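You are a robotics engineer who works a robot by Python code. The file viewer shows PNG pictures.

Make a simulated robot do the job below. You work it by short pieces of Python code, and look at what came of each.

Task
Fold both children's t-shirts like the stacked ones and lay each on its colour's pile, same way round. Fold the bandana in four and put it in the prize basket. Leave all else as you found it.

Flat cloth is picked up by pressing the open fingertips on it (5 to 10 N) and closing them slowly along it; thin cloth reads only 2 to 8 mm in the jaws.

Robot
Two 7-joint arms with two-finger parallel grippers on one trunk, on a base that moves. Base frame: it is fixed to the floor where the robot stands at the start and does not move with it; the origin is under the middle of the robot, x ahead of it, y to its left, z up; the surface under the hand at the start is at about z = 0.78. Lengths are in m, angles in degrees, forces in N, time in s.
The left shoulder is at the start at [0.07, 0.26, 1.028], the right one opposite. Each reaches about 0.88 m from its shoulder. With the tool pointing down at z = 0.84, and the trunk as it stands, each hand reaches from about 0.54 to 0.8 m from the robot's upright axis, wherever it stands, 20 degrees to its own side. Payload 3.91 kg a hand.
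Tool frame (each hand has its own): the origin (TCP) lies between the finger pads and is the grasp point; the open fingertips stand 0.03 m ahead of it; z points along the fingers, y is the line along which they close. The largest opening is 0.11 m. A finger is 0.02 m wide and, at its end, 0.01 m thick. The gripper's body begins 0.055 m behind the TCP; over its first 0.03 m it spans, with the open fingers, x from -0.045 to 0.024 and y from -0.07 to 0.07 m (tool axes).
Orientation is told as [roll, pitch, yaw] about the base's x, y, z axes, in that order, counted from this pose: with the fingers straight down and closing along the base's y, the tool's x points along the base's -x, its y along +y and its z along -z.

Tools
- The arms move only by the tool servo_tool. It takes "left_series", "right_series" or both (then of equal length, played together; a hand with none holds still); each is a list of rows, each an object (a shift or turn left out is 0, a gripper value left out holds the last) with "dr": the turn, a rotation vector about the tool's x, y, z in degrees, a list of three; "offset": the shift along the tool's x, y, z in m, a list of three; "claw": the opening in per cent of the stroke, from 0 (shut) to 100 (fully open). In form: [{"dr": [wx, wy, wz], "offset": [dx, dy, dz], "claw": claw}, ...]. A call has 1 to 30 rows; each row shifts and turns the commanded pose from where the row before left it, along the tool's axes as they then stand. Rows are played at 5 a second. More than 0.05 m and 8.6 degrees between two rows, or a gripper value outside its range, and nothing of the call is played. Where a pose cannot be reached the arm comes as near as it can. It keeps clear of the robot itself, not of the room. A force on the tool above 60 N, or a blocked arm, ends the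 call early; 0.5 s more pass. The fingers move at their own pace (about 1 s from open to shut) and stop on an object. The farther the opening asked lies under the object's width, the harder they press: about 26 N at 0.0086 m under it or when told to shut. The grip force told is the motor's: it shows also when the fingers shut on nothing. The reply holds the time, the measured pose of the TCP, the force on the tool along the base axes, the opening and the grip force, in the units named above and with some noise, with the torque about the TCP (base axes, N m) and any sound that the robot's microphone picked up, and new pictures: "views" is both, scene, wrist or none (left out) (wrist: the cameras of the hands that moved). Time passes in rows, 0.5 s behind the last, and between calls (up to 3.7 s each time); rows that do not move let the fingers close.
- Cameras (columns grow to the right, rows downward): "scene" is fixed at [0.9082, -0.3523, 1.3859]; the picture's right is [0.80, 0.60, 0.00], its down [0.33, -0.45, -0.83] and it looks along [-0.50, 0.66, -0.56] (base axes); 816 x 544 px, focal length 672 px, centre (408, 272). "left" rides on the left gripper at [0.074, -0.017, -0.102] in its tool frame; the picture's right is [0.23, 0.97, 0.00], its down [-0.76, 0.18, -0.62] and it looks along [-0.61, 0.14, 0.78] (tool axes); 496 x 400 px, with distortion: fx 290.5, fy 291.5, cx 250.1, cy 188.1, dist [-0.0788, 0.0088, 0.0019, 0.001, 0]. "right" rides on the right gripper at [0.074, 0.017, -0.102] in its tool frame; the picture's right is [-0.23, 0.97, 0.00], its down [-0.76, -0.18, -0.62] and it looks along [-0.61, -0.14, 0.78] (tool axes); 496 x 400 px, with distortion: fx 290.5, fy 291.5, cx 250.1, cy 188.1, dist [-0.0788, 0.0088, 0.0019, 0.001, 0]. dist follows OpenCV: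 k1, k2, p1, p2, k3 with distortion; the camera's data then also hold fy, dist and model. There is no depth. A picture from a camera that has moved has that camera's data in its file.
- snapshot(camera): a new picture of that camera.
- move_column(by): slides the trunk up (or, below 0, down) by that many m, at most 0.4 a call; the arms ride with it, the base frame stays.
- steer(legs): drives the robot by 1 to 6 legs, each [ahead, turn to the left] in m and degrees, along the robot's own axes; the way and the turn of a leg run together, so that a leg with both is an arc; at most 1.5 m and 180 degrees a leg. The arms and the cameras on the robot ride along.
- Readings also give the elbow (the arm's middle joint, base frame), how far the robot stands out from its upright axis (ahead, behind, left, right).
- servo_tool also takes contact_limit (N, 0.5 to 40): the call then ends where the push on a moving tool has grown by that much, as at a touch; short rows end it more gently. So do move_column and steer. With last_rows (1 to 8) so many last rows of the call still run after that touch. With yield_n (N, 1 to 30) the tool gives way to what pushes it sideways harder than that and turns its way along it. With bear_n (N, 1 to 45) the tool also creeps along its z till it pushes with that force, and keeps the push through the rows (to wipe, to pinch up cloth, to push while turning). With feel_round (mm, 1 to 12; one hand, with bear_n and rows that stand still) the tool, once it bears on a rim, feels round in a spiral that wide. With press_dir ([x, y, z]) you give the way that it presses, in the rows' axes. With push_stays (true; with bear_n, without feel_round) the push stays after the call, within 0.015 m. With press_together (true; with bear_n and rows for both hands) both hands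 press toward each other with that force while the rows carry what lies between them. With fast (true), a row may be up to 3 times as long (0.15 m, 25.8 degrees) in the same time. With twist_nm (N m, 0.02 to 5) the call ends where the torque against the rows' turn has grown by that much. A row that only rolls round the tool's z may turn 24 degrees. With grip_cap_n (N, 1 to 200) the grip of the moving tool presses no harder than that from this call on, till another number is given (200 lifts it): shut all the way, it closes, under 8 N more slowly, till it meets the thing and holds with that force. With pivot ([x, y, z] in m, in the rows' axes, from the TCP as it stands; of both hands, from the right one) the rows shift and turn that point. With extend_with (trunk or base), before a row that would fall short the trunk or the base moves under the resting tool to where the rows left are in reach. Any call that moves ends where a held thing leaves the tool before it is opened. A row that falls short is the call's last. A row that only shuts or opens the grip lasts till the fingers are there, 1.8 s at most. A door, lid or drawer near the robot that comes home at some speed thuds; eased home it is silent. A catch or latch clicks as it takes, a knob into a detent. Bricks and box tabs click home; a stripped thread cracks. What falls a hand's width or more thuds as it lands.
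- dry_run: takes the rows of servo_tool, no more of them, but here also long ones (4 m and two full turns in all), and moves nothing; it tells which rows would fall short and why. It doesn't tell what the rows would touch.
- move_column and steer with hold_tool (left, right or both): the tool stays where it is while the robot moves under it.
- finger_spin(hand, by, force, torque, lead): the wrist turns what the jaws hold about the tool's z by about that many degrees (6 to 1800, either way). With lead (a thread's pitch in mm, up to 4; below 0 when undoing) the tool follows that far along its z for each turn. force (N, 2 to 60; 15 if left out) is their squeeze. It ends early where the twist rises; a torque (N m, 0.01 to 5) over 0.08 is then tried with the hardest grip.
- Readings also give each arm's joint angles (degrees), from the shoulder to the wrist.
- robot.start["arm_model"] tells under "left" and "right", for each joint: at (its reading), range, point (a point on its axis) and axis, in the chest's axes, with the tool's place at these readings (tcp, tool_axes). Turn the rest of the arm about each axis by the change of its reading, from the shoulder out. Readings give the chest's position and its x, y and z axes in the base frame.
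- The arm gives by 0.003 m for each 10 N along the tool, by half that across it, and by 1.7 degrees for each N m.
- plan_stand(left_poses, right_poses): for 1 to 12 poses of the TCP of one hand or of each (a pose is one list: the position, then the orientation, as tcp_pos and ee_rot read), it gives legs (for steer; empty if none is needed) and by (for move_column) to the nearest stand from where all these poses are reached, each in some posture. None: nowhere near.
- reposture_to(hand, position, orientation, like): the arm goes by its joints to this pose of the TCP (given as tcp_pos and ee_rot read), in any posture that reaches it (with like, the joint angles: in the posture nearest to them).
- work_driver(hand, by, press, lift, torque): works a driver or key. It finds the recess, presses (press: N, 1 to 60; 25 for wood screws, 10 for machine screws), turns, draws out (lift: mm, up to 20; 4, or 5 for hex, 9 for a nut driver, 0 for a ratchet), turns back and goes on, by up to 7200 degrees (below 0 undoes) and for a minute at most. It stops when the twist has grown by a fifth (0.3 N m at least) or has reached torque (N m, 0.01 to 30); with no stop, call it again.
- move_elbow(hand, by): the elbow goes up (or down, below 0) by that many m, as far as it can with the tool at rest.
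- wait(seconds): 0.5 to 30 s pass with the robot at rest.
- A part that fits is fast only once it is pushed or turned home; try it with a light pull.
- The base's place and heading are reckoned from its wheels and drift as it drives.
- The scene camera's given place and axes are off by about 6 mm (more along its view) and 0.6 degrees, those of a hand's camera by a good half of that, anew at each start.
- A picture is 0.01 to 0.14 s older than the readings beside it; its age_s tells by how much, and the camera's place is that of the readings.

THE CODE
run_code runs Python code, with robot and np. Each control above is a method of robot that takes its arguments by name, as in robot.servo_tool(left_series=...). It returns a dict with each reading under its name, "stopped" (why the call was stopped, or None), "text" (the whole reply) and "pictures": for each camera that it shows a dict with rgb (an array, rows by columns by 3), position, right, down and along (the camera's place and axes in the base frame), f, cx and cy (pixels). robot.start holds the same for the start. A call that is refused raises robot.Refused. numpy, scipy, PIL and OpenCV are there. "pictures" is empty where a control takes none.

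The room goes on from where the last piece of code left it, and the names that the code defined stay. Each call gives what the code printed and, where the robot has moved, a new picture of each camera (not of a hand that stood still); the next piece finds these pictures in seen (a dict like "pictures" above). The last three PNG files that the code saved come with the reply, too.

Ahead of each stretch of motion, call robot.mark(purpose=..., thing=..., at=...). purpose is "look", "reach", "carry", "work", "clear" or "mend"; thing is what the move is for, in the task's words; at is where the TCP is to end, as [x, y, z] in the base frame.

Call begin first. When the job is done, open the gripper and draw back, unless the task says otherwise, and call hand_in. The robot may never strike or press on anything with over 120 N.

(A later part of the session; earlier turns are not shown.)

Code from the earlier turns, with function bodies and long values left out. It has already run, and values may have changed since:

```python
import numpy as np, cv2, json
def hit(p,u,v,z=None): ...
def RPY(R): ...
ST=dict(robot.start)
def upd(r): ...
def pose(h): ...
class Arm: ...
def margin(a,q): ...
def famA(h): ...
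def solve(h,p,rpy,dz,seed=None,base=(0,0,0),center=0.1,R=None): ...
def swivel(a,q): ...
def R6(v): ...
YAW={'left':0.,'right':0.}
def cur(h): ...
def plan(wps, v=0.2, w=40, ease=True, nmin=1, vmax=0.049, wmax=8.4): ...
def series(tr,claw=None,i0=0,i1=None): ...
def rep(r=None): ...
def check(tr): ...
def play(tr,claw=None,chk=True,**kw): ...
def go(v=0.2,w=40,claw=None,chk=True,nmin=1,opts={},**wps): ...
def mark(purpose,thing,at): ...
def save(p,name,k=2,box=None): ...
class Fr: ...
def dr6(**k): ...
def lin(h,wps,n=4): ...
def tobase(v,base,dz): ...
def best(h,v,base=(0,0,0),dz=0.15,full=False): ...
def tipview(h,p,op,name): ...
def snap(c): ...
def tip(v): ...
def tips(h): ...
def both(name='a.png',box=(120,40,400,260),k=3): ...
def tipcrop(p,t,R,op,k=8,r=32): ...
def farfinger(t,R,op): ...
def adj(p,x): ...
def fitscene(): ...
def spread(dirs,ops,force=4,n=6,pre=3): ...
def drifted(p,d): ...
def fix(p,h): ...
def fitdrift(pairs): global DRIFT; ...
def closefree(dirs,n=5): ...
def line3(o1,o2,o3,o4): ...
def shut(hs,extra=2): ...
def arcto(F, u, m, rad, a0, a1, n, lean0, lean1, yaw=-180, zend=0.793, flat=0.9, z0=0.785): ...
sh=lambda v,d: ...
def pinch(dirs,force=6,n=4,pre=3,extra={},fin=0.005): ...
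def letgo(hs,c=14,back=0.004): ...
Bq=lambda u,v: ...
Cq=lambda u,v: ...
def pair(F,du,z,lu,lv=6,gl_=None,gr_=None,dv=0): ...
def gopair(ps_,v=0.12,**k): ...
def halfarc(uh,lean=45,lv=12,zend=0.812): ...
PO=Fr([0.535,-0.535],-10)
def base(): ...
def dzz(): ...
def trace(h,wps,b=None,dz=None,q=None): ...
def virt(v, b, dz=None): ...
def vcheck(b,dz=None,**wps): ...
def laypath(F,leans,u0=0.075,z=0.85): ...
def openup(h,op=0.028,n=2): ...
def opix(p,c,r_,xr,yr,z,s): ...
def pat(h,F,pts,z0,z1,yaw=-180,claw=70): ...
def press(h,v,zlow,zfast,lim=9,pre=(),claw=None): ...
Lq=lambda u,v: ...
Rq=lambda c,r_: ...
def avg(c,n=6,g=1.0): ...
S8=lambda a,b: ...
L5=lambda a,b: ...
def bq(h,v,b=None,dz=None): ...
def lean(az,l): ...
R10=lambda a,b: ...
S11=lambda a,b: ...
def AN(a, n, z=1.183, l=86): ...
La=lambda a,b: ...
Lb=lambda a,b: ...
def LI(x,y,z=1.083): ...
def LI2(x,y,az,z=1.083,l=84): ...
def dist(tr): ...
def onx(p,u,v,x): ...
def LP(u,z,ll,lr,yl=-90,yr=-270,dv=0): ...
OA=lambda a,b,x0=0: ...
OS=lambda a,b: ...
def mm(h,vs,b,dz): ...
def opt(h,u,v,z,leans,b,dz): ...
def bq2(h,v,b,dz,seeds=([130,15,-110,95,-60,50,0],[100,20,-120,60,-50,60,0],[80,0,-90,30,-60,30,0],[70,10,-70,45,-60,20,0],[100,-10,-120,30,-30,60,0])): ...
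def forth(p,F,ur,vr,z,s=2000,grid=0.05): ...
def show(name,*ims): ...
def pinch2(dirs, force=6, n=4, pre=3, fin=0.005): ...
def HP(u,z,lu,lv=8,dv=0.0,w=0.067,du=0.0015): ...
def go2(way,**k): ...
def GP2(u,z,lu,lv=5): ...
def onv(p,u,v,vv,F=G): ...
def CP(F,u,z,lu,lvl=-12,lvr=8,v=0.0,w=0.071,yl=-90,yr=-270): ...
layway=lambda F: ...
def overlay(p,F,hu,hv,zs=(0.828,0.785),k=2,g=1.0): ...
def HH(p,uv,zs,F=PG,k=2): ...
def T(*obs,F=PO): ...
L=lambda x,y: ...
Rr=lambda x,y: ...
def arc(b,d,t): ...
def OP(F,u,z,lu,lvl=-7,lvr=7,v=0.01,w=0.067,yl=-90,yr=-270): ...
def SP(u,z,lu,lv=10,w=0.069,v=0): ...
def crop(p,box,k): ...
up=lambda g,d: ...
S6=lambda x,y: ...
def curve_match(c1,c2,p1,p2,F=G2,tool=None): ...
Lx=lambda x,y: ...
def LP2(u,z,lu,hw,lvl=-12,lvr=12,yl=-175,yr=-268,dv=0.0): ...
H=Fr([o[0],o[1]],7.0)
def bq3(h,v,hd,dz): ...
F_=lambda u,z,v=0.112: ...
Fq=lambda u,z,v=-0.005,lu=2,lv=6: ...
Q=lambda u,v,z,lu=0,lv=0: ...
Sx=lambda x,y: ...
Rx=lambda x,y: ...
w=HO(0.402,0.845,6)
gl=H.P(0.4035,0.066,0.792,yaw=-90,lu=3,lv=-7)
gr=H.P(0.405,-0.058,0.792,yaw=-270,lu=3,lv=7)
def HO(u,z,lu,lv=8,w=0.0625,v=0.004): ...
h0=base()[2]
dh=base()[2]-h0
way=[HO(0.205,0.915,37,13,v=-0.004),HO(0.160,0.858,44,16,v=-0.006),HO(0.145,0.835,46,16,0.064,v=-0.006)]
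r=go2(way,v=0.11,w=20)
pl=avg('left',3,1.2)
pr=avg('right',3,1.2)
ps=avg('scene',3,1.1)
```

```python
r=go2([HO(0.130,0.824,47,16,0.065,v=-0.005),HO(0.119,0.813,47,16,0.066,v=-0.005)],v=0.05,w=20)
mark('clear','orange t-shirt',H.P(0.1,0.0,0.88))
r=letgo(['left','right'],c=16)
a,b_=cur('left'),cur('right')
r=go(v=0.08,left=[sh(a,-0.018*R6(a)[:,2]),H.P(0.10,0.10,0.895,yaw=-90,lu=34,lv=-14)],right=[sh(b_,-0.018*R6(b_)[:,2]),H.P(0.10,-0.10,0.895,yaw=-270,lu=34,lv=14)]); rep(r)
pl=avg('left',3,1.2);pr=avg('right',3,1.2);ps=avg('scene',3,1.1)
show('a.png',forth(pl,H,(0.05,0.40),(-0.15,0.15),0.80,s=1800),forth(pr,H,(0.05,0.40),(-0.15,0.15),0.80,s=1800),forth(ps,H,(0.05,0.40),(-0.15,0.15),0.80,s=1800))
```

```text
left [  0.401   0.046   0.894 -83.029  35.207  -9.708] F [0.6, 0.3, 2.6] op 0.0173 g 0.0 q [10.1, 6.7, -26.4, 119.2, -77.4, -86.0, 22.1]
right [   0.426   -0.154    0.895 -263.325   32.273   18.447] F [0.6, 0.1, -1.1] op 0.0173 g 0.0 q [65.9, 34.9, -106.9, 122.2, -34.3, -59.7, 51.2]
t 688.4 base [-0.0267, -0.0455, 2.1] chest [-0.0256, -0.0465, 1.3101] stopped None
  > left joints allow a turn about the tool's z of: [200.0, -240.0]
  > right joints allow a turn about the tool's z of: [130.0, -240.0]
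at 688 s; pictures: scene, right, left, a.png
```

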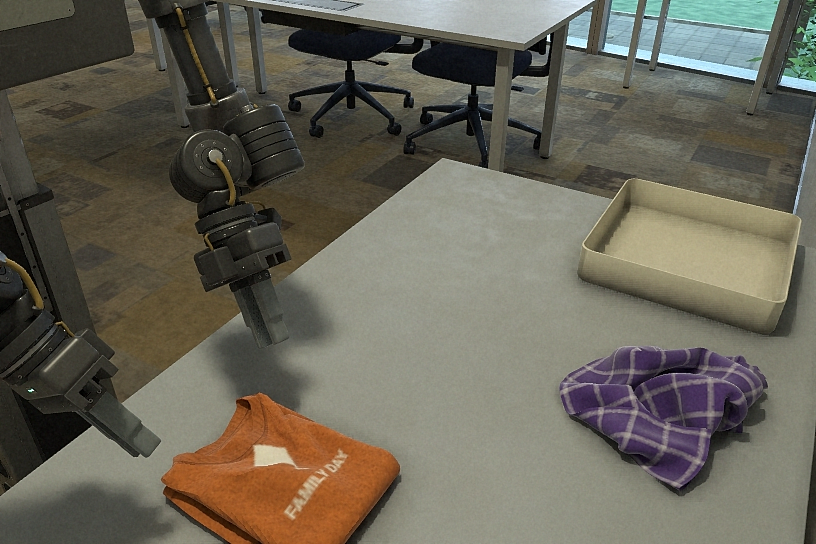

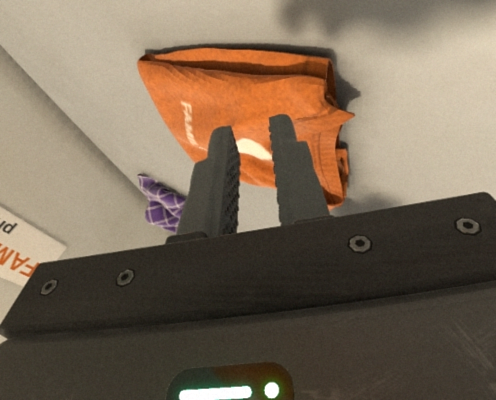

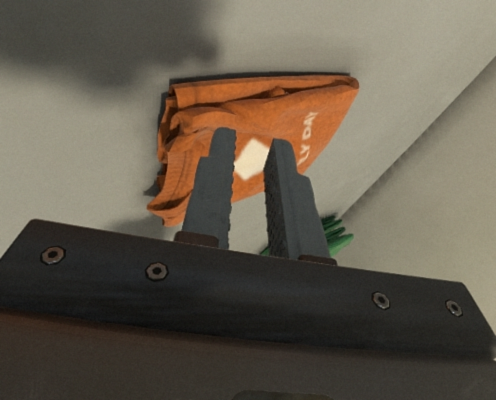

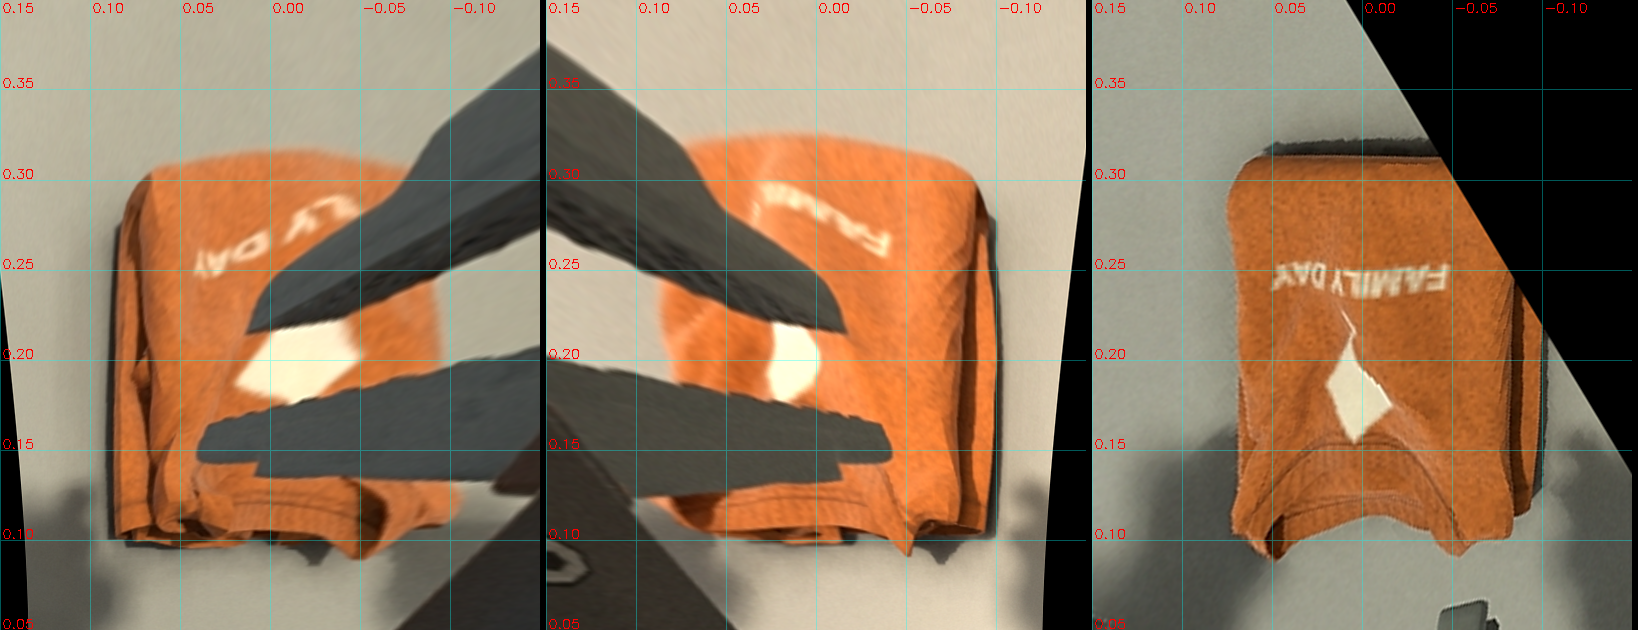

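```python
C=H.P(0.208,-0.007,0.80,yaw=-270)
mark('reach','orange t-shirt middle',tip(C))
P0=H.P(0.10,0.19,0.93,yaw=-95,lu=15,lv=-8);m,q=bq2('left',P0,base(),dzz());print(m,q)
r=upd(robot.reposture_to(hand='left',position=P0[:3].tolist(),orientation=[float(x) for x in RPY(R6(P0))],like=[float(x) for x in q]));YAW['left']=P0[3]
r=go(v=0.12,w=40,claw={'right':100},right=[tip(H.P(0.185,-0.03,0.865,yaw=-270,lu=8,lv=4)),tip(sh(C,[0,0,0.03])),tip(sh(C,[0,0,-0.003]))])
print(ST['right_wrist_force'],ST['right_opening'])
mark('work','orange t-shirt, turn collar away',tip(C))
steps=[4,8]+[11.5]*13+[8,4]
rows=[{}]*5+[{'dr':[0,0,-s_]} for s_ in steps]
r=upd(robot.servo_tool(right_series=rows,bear_n=5));YAW['right']+=sum(steps); print(tips('right'))
a=cur('right')
r=go(v=0.1,right=[sh(a,[0,0,0.08])]);rep(r)
K=Fr(list(H(0.208,-0.007)),0.5)
pl=avg('left',3,1.2);pr=avg('right',3,1.2);ps=avg('scene',3,1.1)
show('a.png',*[forth(p,K,(-0.16,0.16),(-0.15,0.15),0.80,s=1900) for p in (pl,pr,ps)])
```

```text
18 [86, 27, -115, 126, -63, -35, 93]
[0.7, 0.4, -0.1] 0.1097
[ 0.51989093 -0.04735382  0.79020078]
left [  0.39    0.135   0.93  -87.855  15.972  -6.293] F [0.1, 0.3, 1.2] op 0.0173 g 0.0 q [84.4, 28.0, -112.9, 126.2, -65.5, -35.1, 93.0]
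right [  0.521  -0.048   0.899 -89.5    -0.299  -0.103] F [0.6, 0.3, -1.2] op 0.1098 g 0.0 q [90.0, -5.9, -127.0, 70.7, -54.7, 11.7, -98.0]
t 700.9 base [-0.0268, -0.0455, 2.1] chest [-0.026, -0.0462, 1.3093] stopped None
  > right joints allow a turn about the tool's z of: [290.0, -80.0]
at 701 s; pictures: scene, right, left, a.png
```

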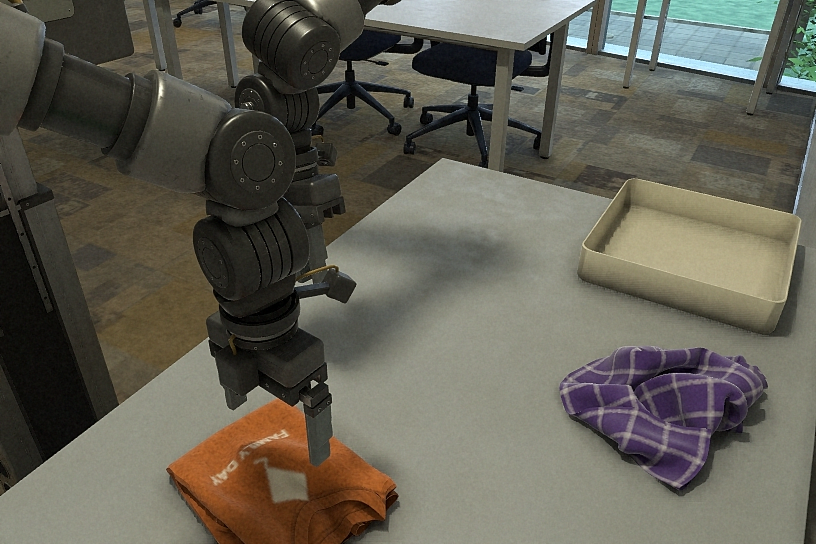

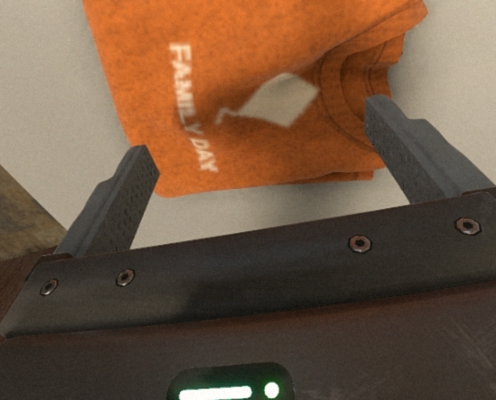

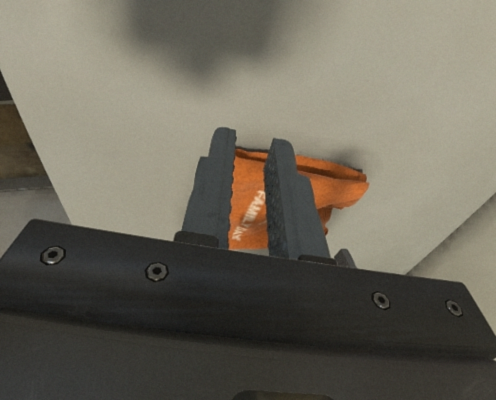

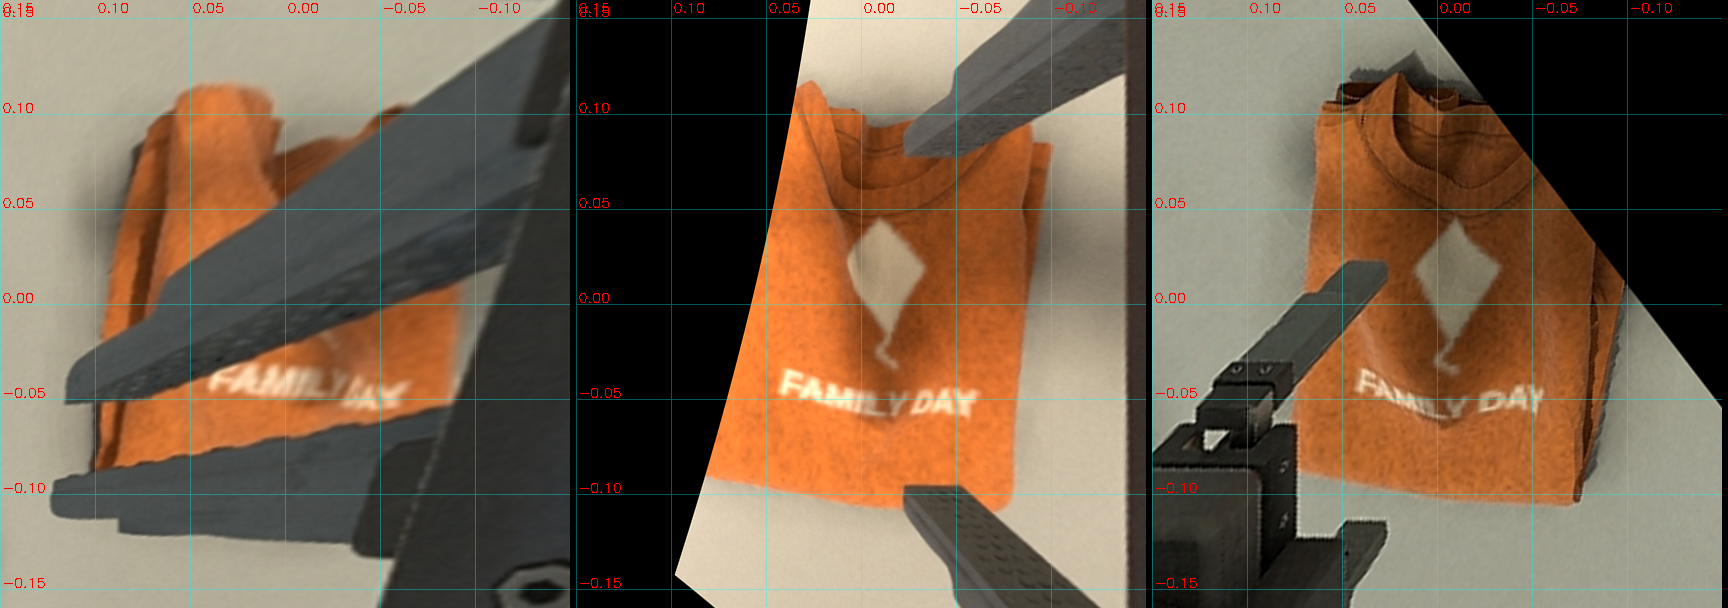

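```python
K2=Fr(list(K(0.0,-0.003)),-5.5)
gl=K2.P(-0.082,0.064,0.7945,yaw=-90,lu=20,lv=-6);gr=K2.P(-0.082,-0.060,0.7945,yaw=-270,lu=20,lv=6)
wr=[K2.P(-0.03,-0.06,0.905,yaw=-170,lu=8,lv=4),K2.P(-0.10,-0.078,0.89,yaw=-250,lu=18,lv=5),up(gr,0.045)]
wl=[K2.P(-0.14,0.17,0.92,yaw=-87,lu=16,lv=-8),K2.P(-0.125,0.12,0.89,yaw=-90,lu=19,lv=-6),up(gl,0.045)]
mark('reach','folded orange t-shirt',tip(gr))
r=go(v=0.15,w=60,claw={'left':45.5,'right':45.5},left=wl,right=wr); rep(r)
pl=avg('left',3,1.2);pr=avg('right',3,1.2)
show('a.png',*[forth(p,K2,(-0.14,0.02),(-0.11,0.11),0.79,s=3400,grid=0.02) for p in (pl,pr)])
```

```text
left [  0.42    0.031   0.864 -95.504  19.085  -7.681] F [0.1, 0.2, 1.3] op 0.0503 g 0.1 q [74.6, 12.9, -111.8, 106.9, -60.2, -40.6, 80.2]
right [   0.407   -0.108    0.863 -275.308   20.776    3.814] F [0.9, 0.4, -1.2] op 0.0498 g 0.1 q [75.4, 9.6, -115.1, 110.4, -69.5, -44.0, 107.7]
t 706.5 base [-0.0268, -0.0455, 2.1] chest [-0.026, -0.0463, 1.3096] stopped None
  > left joints allow a turn about the tool's z of: [270.0, -100.0]
  > right joints allow a turn about the tool's z of: [70.0, -290.0]
at 707 s; pictures: scene, right, left, a.png
```

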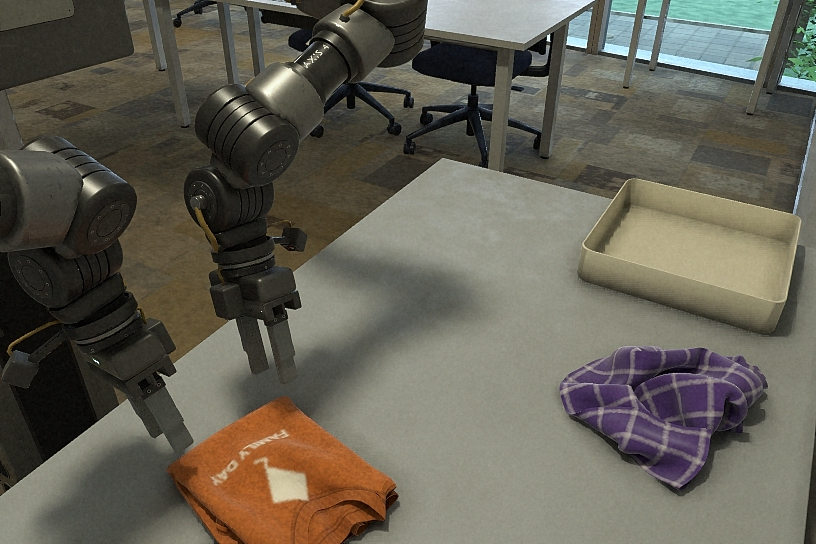

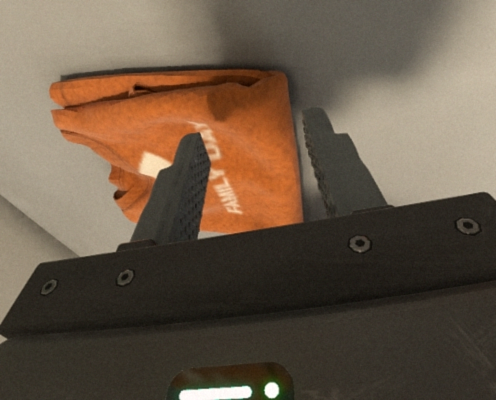

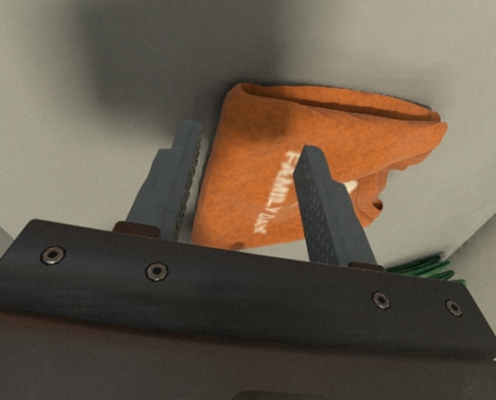

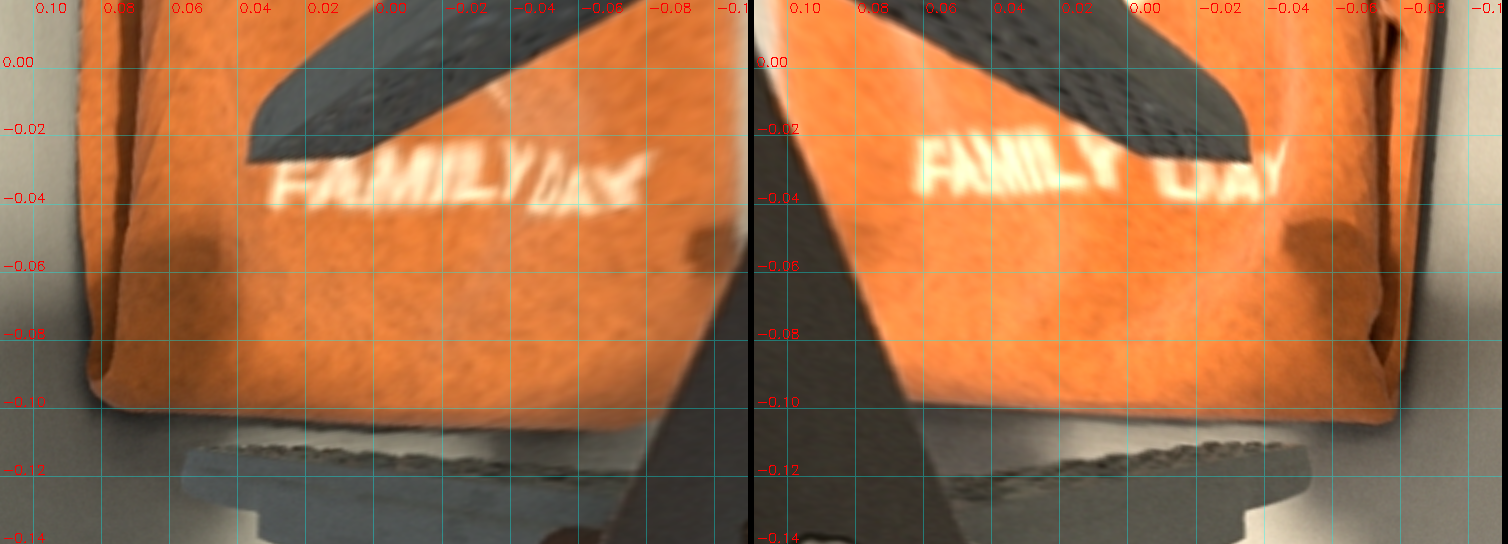

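```python
gl=K2.P(-0.083,0.063,0.7945,yaw=-90,lu=20,lv=-6);gr=K2.P(-0.087,-0.060,0.7945,yaw=-270,lu=20,lv=6)
r=go(v=0.07,left=[tip(gl)],right=[tip(gr)]);print(ST['left_wrist_force'],ST['right_wrist_force'])
r=closefree({'left':K2.u*0.018,'right':K2.u*0.018});print(ST['left_opening'],ST['right_opening'],ST['left_grip_force'],ST['right_grip_force'])
def KP(u,z,lu,lv=7): return tip(K2.P(u+0.002,0.0635,z,yaw=-90,lu=lu,lv=-lv)),tip(K2.P(u-0.002,-0.0605,z,yaw=-270,lu=lu,lv=lv))
mark('carry','folded orange t-shirt',PO.P(-0.08,-0.06,0.87))
r=go2([KP(-0.058,0.83,27),KP(-0.02,0.93,40,8),KP(0.04,1.075,55,9)],v=0.13,w=22); rep(r)
pl=avg('left',2,1.2);pr=avg('right',2,1.2);ps=avg('scene',2,1.1)
show('a.png',pl['rgb'],pr['rgb'],ps['rgb'][:,:560])
```

```text
[0.0, 0.2, 1.4] [1.0, 0.6, -0.9]
0.007 0.0078 13.2 12.6
left [  0.545   0.014   1.092 -95.703  54.01  -14.128] F [0.4, 0.5, 4.0] op 0.0066 g 13.0 q [94.2, 13.8, -103.7, 116.2, -68.7, -57.4, 89.2]
right [   0.529   -0.117    1.091 -275.638   55.541    3.592] F [1.0, 0.6, -1.7] op 0.0075 g 11.0 q [113.4, -5.0, -132.6, 122.9, -74.8, -48.5, 142.1]
t 718.3 base [-0.0268, -0.0455, 2.1] chest [-0.0261, -0.0463, 1.3098] stopped None
  > left joints allow a turn about the tool's z of: [280.0, -90.0]
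  > right joints allow a turn about the tool's z of: [30.0, -310.0]
at 719 s; pictures: scene, right, left, a.png
```

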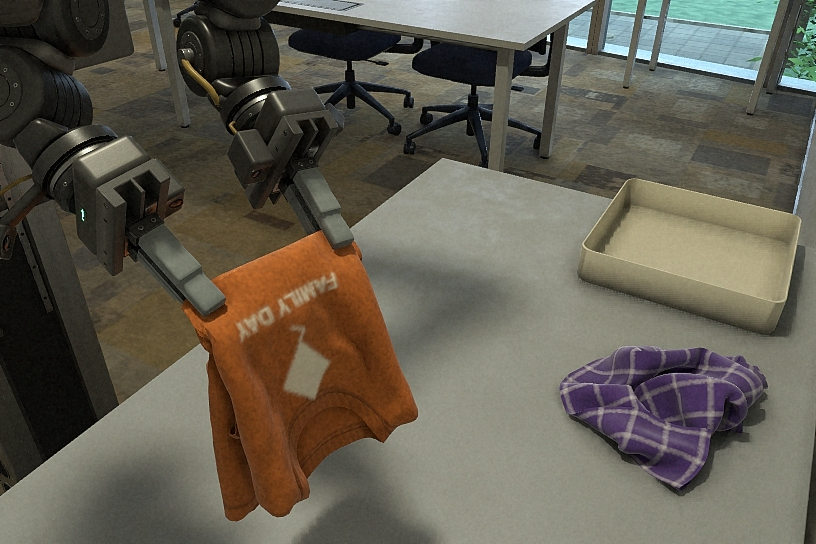

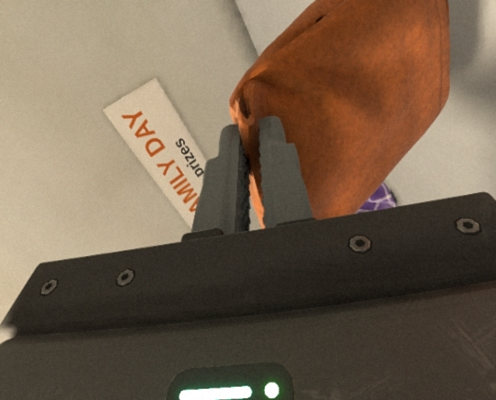

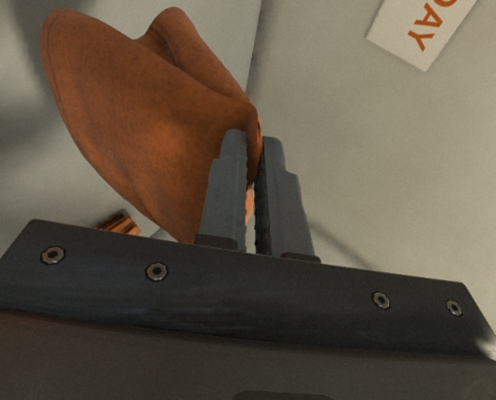

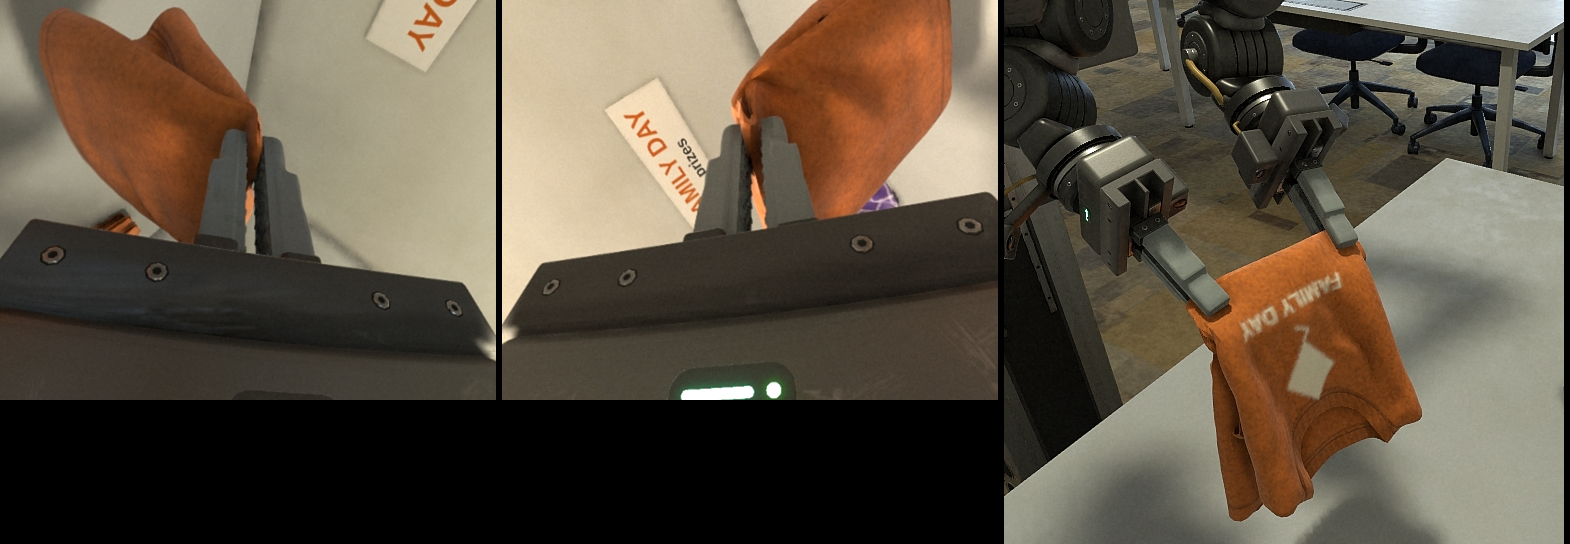

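```python
def PP(u,z,lu,lvl,lvr,v=0.003,yl=-90,yr=-270): return CP(PO,u,z,lu,lvl,lvr,v=v,w=0.062,yl=yl,yr=yr)
layO=[PP(0.10,1.04,52,-22,-3),PP(0.10,1.012,50,-21,-2),PP(0.072,0.985,46,-20,-1),PP(0.016,0.942,38,-17,0),PP(-0.038,0.888,30,-14,2),PP(-0.06,0.866,27,-12,3),PP(-0.072,0.848,26,-12,3)]
b0=base()
for legs in ([[0.2,-38]],[[0.17,-36]],[[0.05,-30],[0.14,-2]],[[0.04,-40],[0.16,8]],[[0.04,-48],[0.18,18]]):
    bb=b0
    for d,t in legs: bb=arc(bb,d,t)
    print(legs,np.round(bb,3),[(bq2('left',layO[i][0],bb,0.28)[0],bq2('right',layO[i][1],bb,0.28)[0]) for i in (0,3,6)],[bq2('left',layO[i][0],bb,0.28)[1] for i in (0,6)])
```

```text
[[0.2, -38]] [  0.161  -0.103 -35.9  ] [(17, 39), (15, 36), (14, 36)] [[52, 2, -63, 98, -34, -98, 31], [29, -9, -60, 87, -37, -97, 33]]
[[0.17, -36]] [  0.134  -0.091 -33.9  ] [(24, 43), (18, 40), (12, 40)] [[56, 1, -65, 92, -35, -91, 33], [33, -11, -58, 80, -45, -92, 38]]
[[0.05, -30], [0.14, -2]] [  0.144  -0.124 -29.9  ] [(22, 34), (17, 31), (13, 32)] [[53, 0, -65, 96, -35, -93, 31], [30, -10, -62, 86, -39, -94, 31]]
[[0.04, -40], [0.16, 8]] [  0.143  -0.147 -29.9  ] [(20, 33), (17, 29), (16, 30)] [[51, 2, -63, 101, -35, -95, 29], [27, -7, -61, 92, -36, -96, 28]]
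[[0.04, -48], [0.18, 18]] [  0.153  -0.168 -27.9  ] [(19, 27), (16, 24), (17, 25)] [[49, 2, -63, 104, -34, -96, 27], [25, -6, -63, 95, -35, -98, 26]]
at 719 s; pictures: none, as the robot has not moved
```

```python
layO=[PP(0.10,1.06,44,-27,-9),PP(0.10,1.012,43,-26,-8),PP(0.072,0.985,40,-24,-6),PP(0.016,0.942,34,-20,-3),PP(-0.038,0.888,28,-16,0),PP(-0.06,0.866,25,-14,1),PP(-0.072,0.848,24,-14,1)]
bb=arc(base(),0.17,-36)
t=vcheck(bb,left=[w[0] for w in layO],right=[w[1] for w in layO]);print(t)
assert 'every row' in t
h0=base()[2];r=upd(robot.steer(legs=[[0.17,-36]]));dh=base()[2]-h0;YAW['left']+=dh;YAW['right']+=dh
print(base(),PO.inv(tips('left')),PO.inv(tips('right')))
pl0=avg('left',2,1.2);pr0=avg('right',2,1.2)
r=go2([PP(0.10,1.075,44,-27,-9)],v=0.12,w=25);rep(r)
pl=avg('left',3,1.2);pr=avg('right',3,1.2)
show('a.png',overlay(pl0,PO,0.099,0.0855,zs=(0.835,0.785),k=1.6),overlay(pr0,PO,0.099,0.0855,zs=(0.835,0.785),k=1.6))
show('b.png',overlay(pl,PO,0.099,0.0855,zs=(0.835,0.785),k=1.6),overlay(pr,PO,0.099,0.0855,zs=(0.835,0.785),k=1.6))
```

```text
every row is in reach
[0.1367, -0.0915, -35.4] [0.082191   0.13754356] [0.0110873  0.03638071]
left [   0.627   -0.474    1.093 -100.229   38.595  -33.933] F [0.9, -1.3, 3.1] op 0.0066 g 12.5 q [98.8, -2.6, -107.9, 93.1, -71.1, -43.6, 120.9]
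right [   0.603   -0.602    1.096 -280.231   41.812  -16.545] F [0.9, 0.6, -1.2] op 0.0075 g 11.3 q [108.7, 22.2, -125.6, 99.1, -37.0, -26.5, 46.7]
t 727.1 base [0.1365, -0.0914, -35.4] chest [0.1362, -0.092, 1.3098] stopped None
  > left joints allow a turn about the tool's z of: [170.0, -60.0]
  > right joints allow a turn about the tool's z of: [140.0, -230.0]
at 728 s; pictures: scene, right, left, a.png, b.png
```

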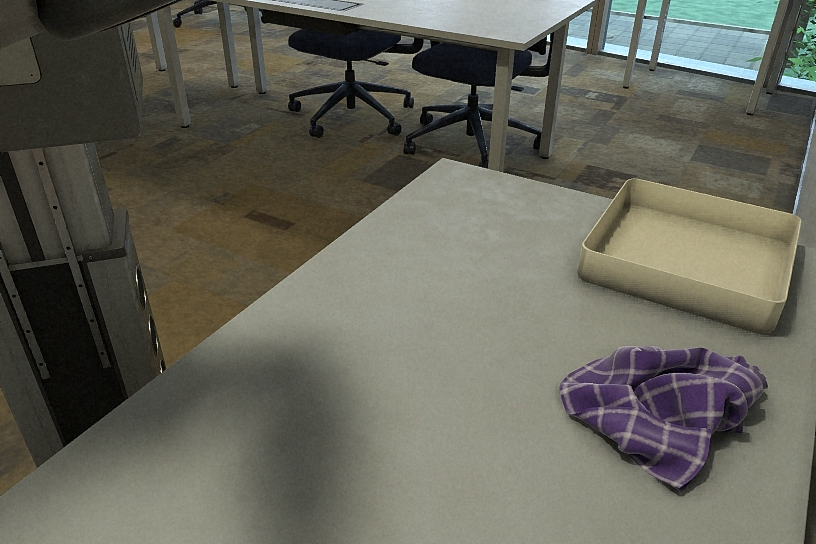

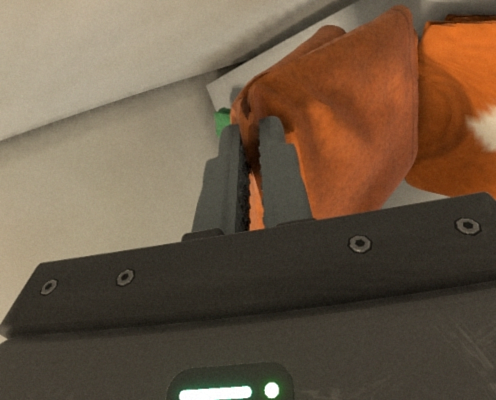

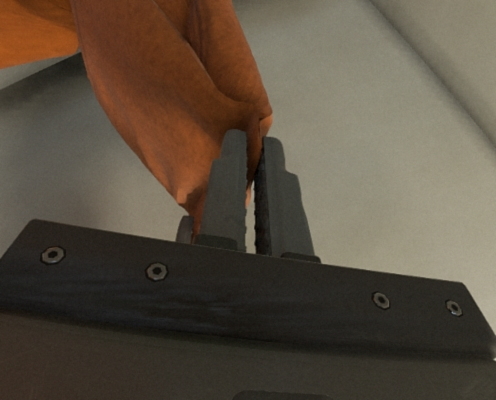

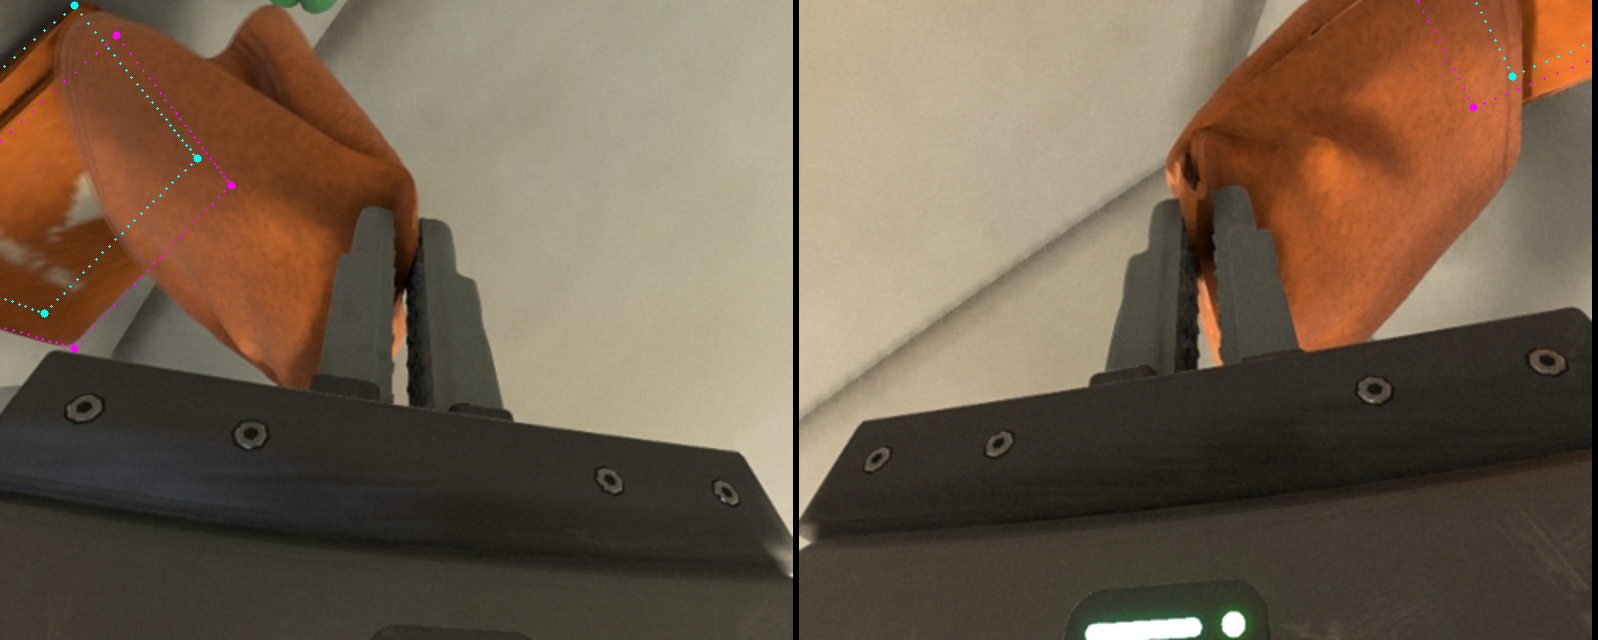

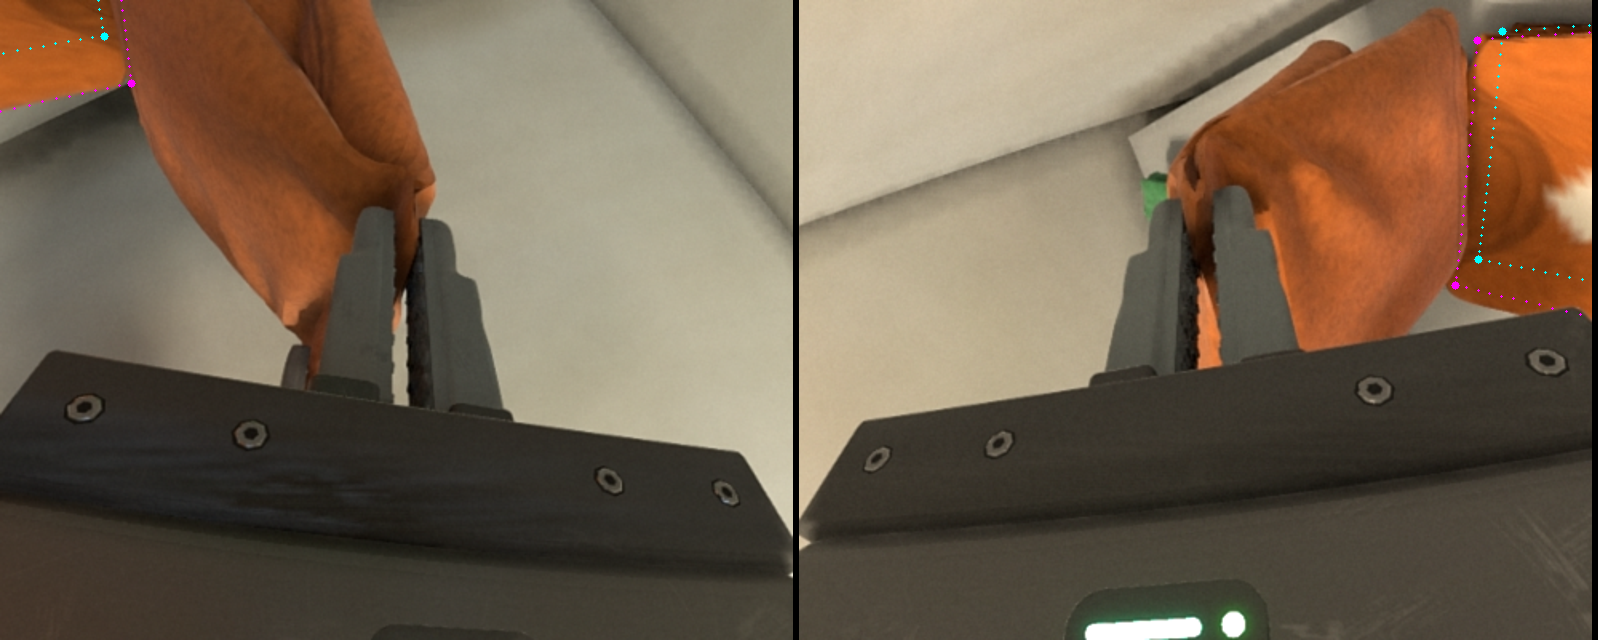

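```python
way=[PP(0.095,1.03,43,-26,-8),PP(0.086,1.004,42,-25,-7),PP(0.056,0.976,39,-23,-5),PP(0.006,0.936,33,-19,-2),PP(-0.04,0.89,28,-16,0),PP(-0.058,0.870,25,-14,1)]
r=go2(way,v=0.09,w=18);rep(r)
pl=avg('left',3,1.2);pr=avg('right',3,1.2)
show('a.png',overlay(pl,PO,0.099,0.0855,zs=(0.835,0.785),k=2),overlay(pr,PO,0.099,0.0855,zs=(0.835,0.785),k=2))
```

```text
left [  0.478  -0.453   0.897 -99.701  21.944 -18.206] F [0.2, -0.6, 1.7] op 0.0066 g 13.3 q [77.9, -16.2, -112.0, 79.9, -71.4, -36.8, 123.4]
right [   0.455   -0.582    0.897 -279.577   24.787   -3.345] F [1.1, 0.1, -1.0] op 0.0073 g 10.4 q [85.8, 35.5, -122.1, 104.1, -35.4, -25.8, 33.3]
t 731.7 base [0.1365, -0.0914, -35.4] chest [0.1361, -0.0924, 1.3107] stopped None
  > left joints allow a turn about the tool's z of: [300.0, -60.0]
  > right joints allow a turn about the tool's z of: [150.0, -210.0]
at 735 s; pictures: scene, right, left, a.png
```

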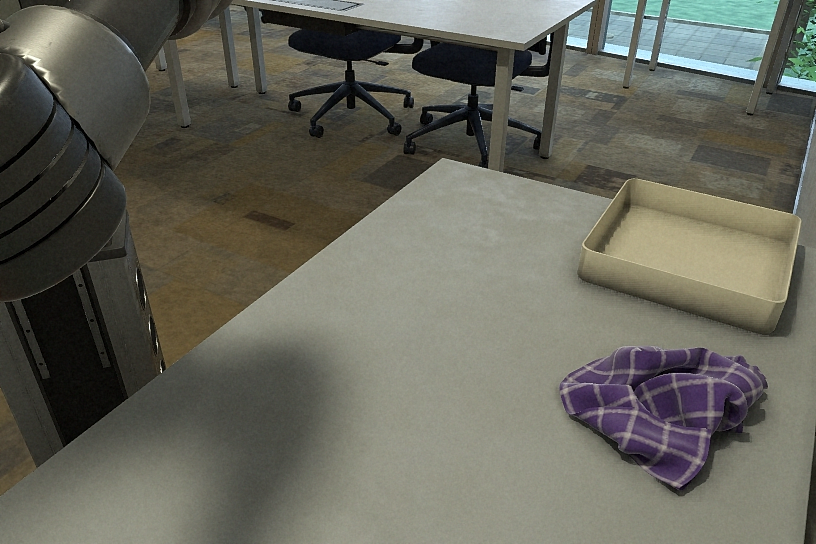

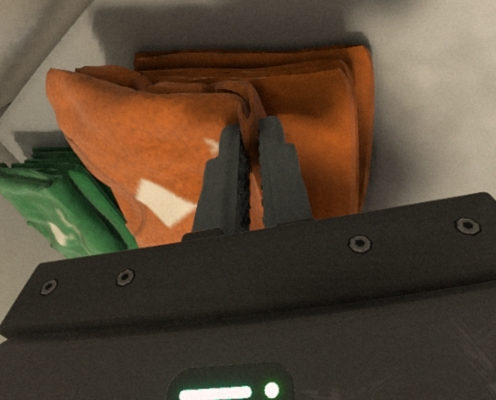

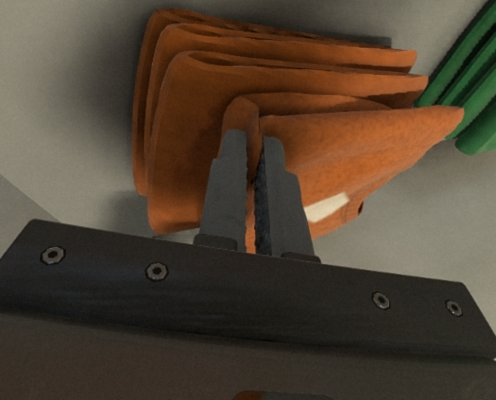

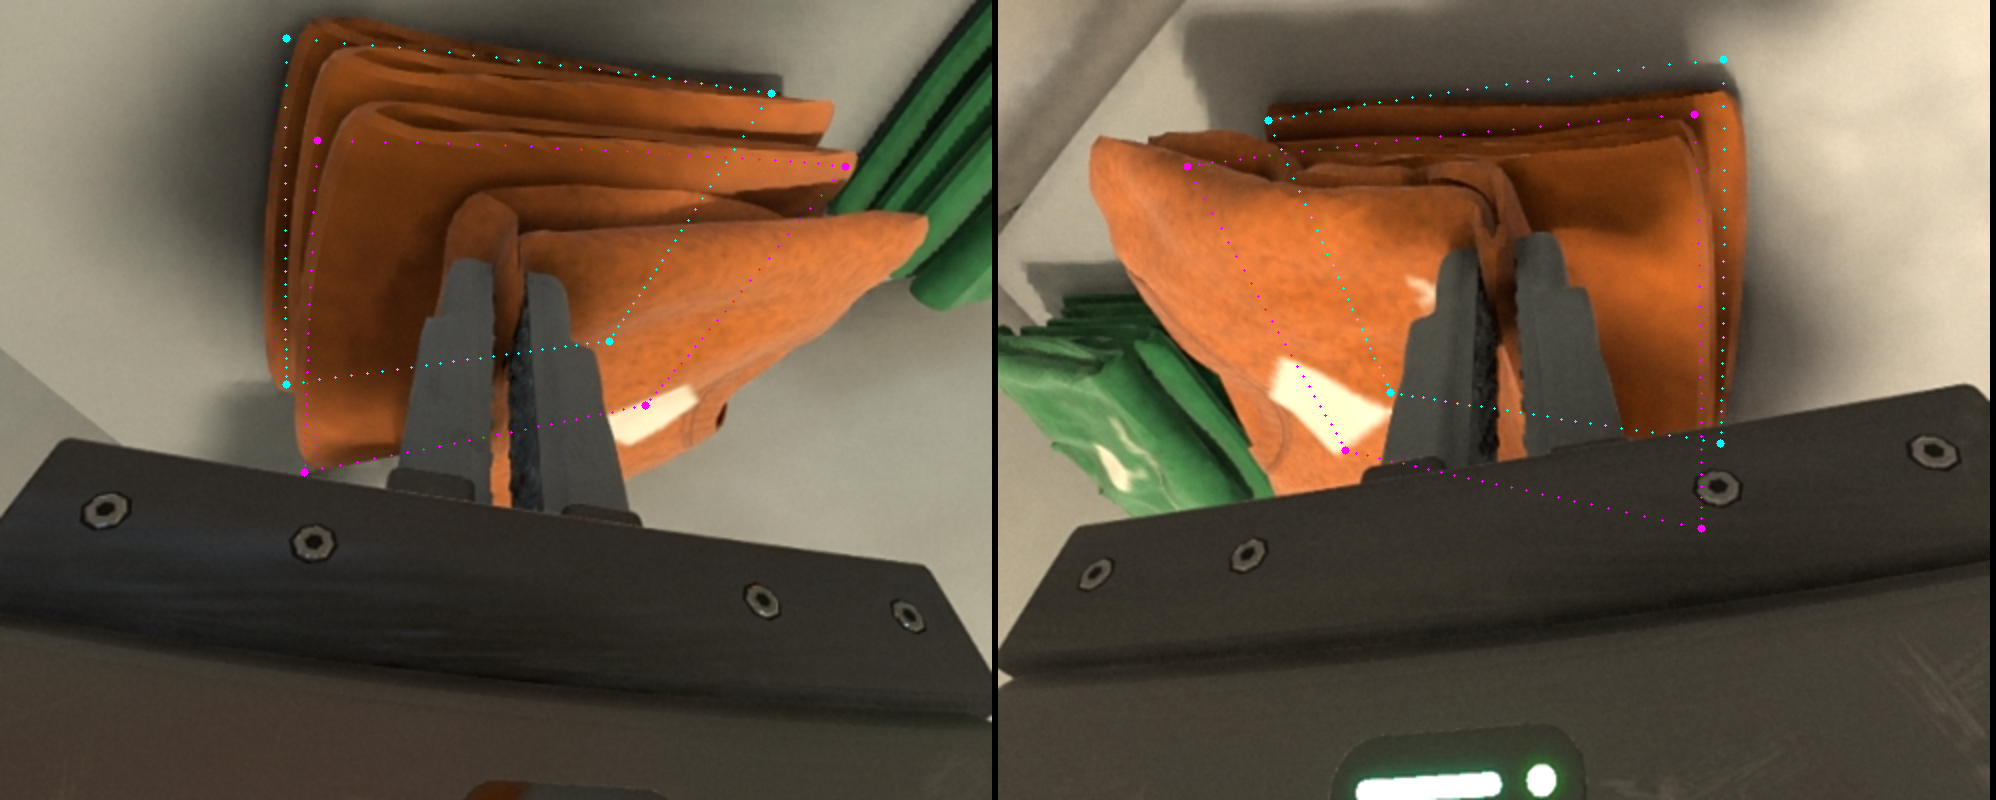

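```python
r=go2([PP(-0.070,0.858,24,-14,1,v=0.009),PP(-0.077,0.849,24,-14,1,v=0.010)],v=0.04);print(ST['left_wrist_force'],ST['right_wrist_force'])
w=PP(-0.091,0.860,24,-14,1,v=0.010)
mark('clear','orange t-shirt',w[1])
tr=plan({'left':[w[0]],'right':[w[1]]},v=0.03,nmin=4,ease=False);kw=series(tr)
for h in ['left','right']:
    rows=kw[h+'_series']
    for i,row in enumerate(rows): row['claw']=float(np.linspace(14,34,len(rows))[i])
    kw[h+'_series']=[{'claw':12.0}]+rows
r=upd(robot.servo_tool(**kw))
r=go2([PP(-0.10,0.895,22,-14,1,v=0.01),CP(PO,-0.10,1.0,12,-10,0,v=0.02,w=0.10)],v=0.14)
pl=avg('left',4,1.1);pr=avg('right',4,1.1)
show('a.png',forth(pl,PO,(-0.16,0.17),(-0.16,0.16),0.862),forth(pr,PO,(-0.16,0.17),(-0.16,0.16),0.862))
```

```text
[3.1, -1.3, 10.5] [4.1, -1.9, 7.1]
at 746 s; pictures: scene, right, left, a.png
```

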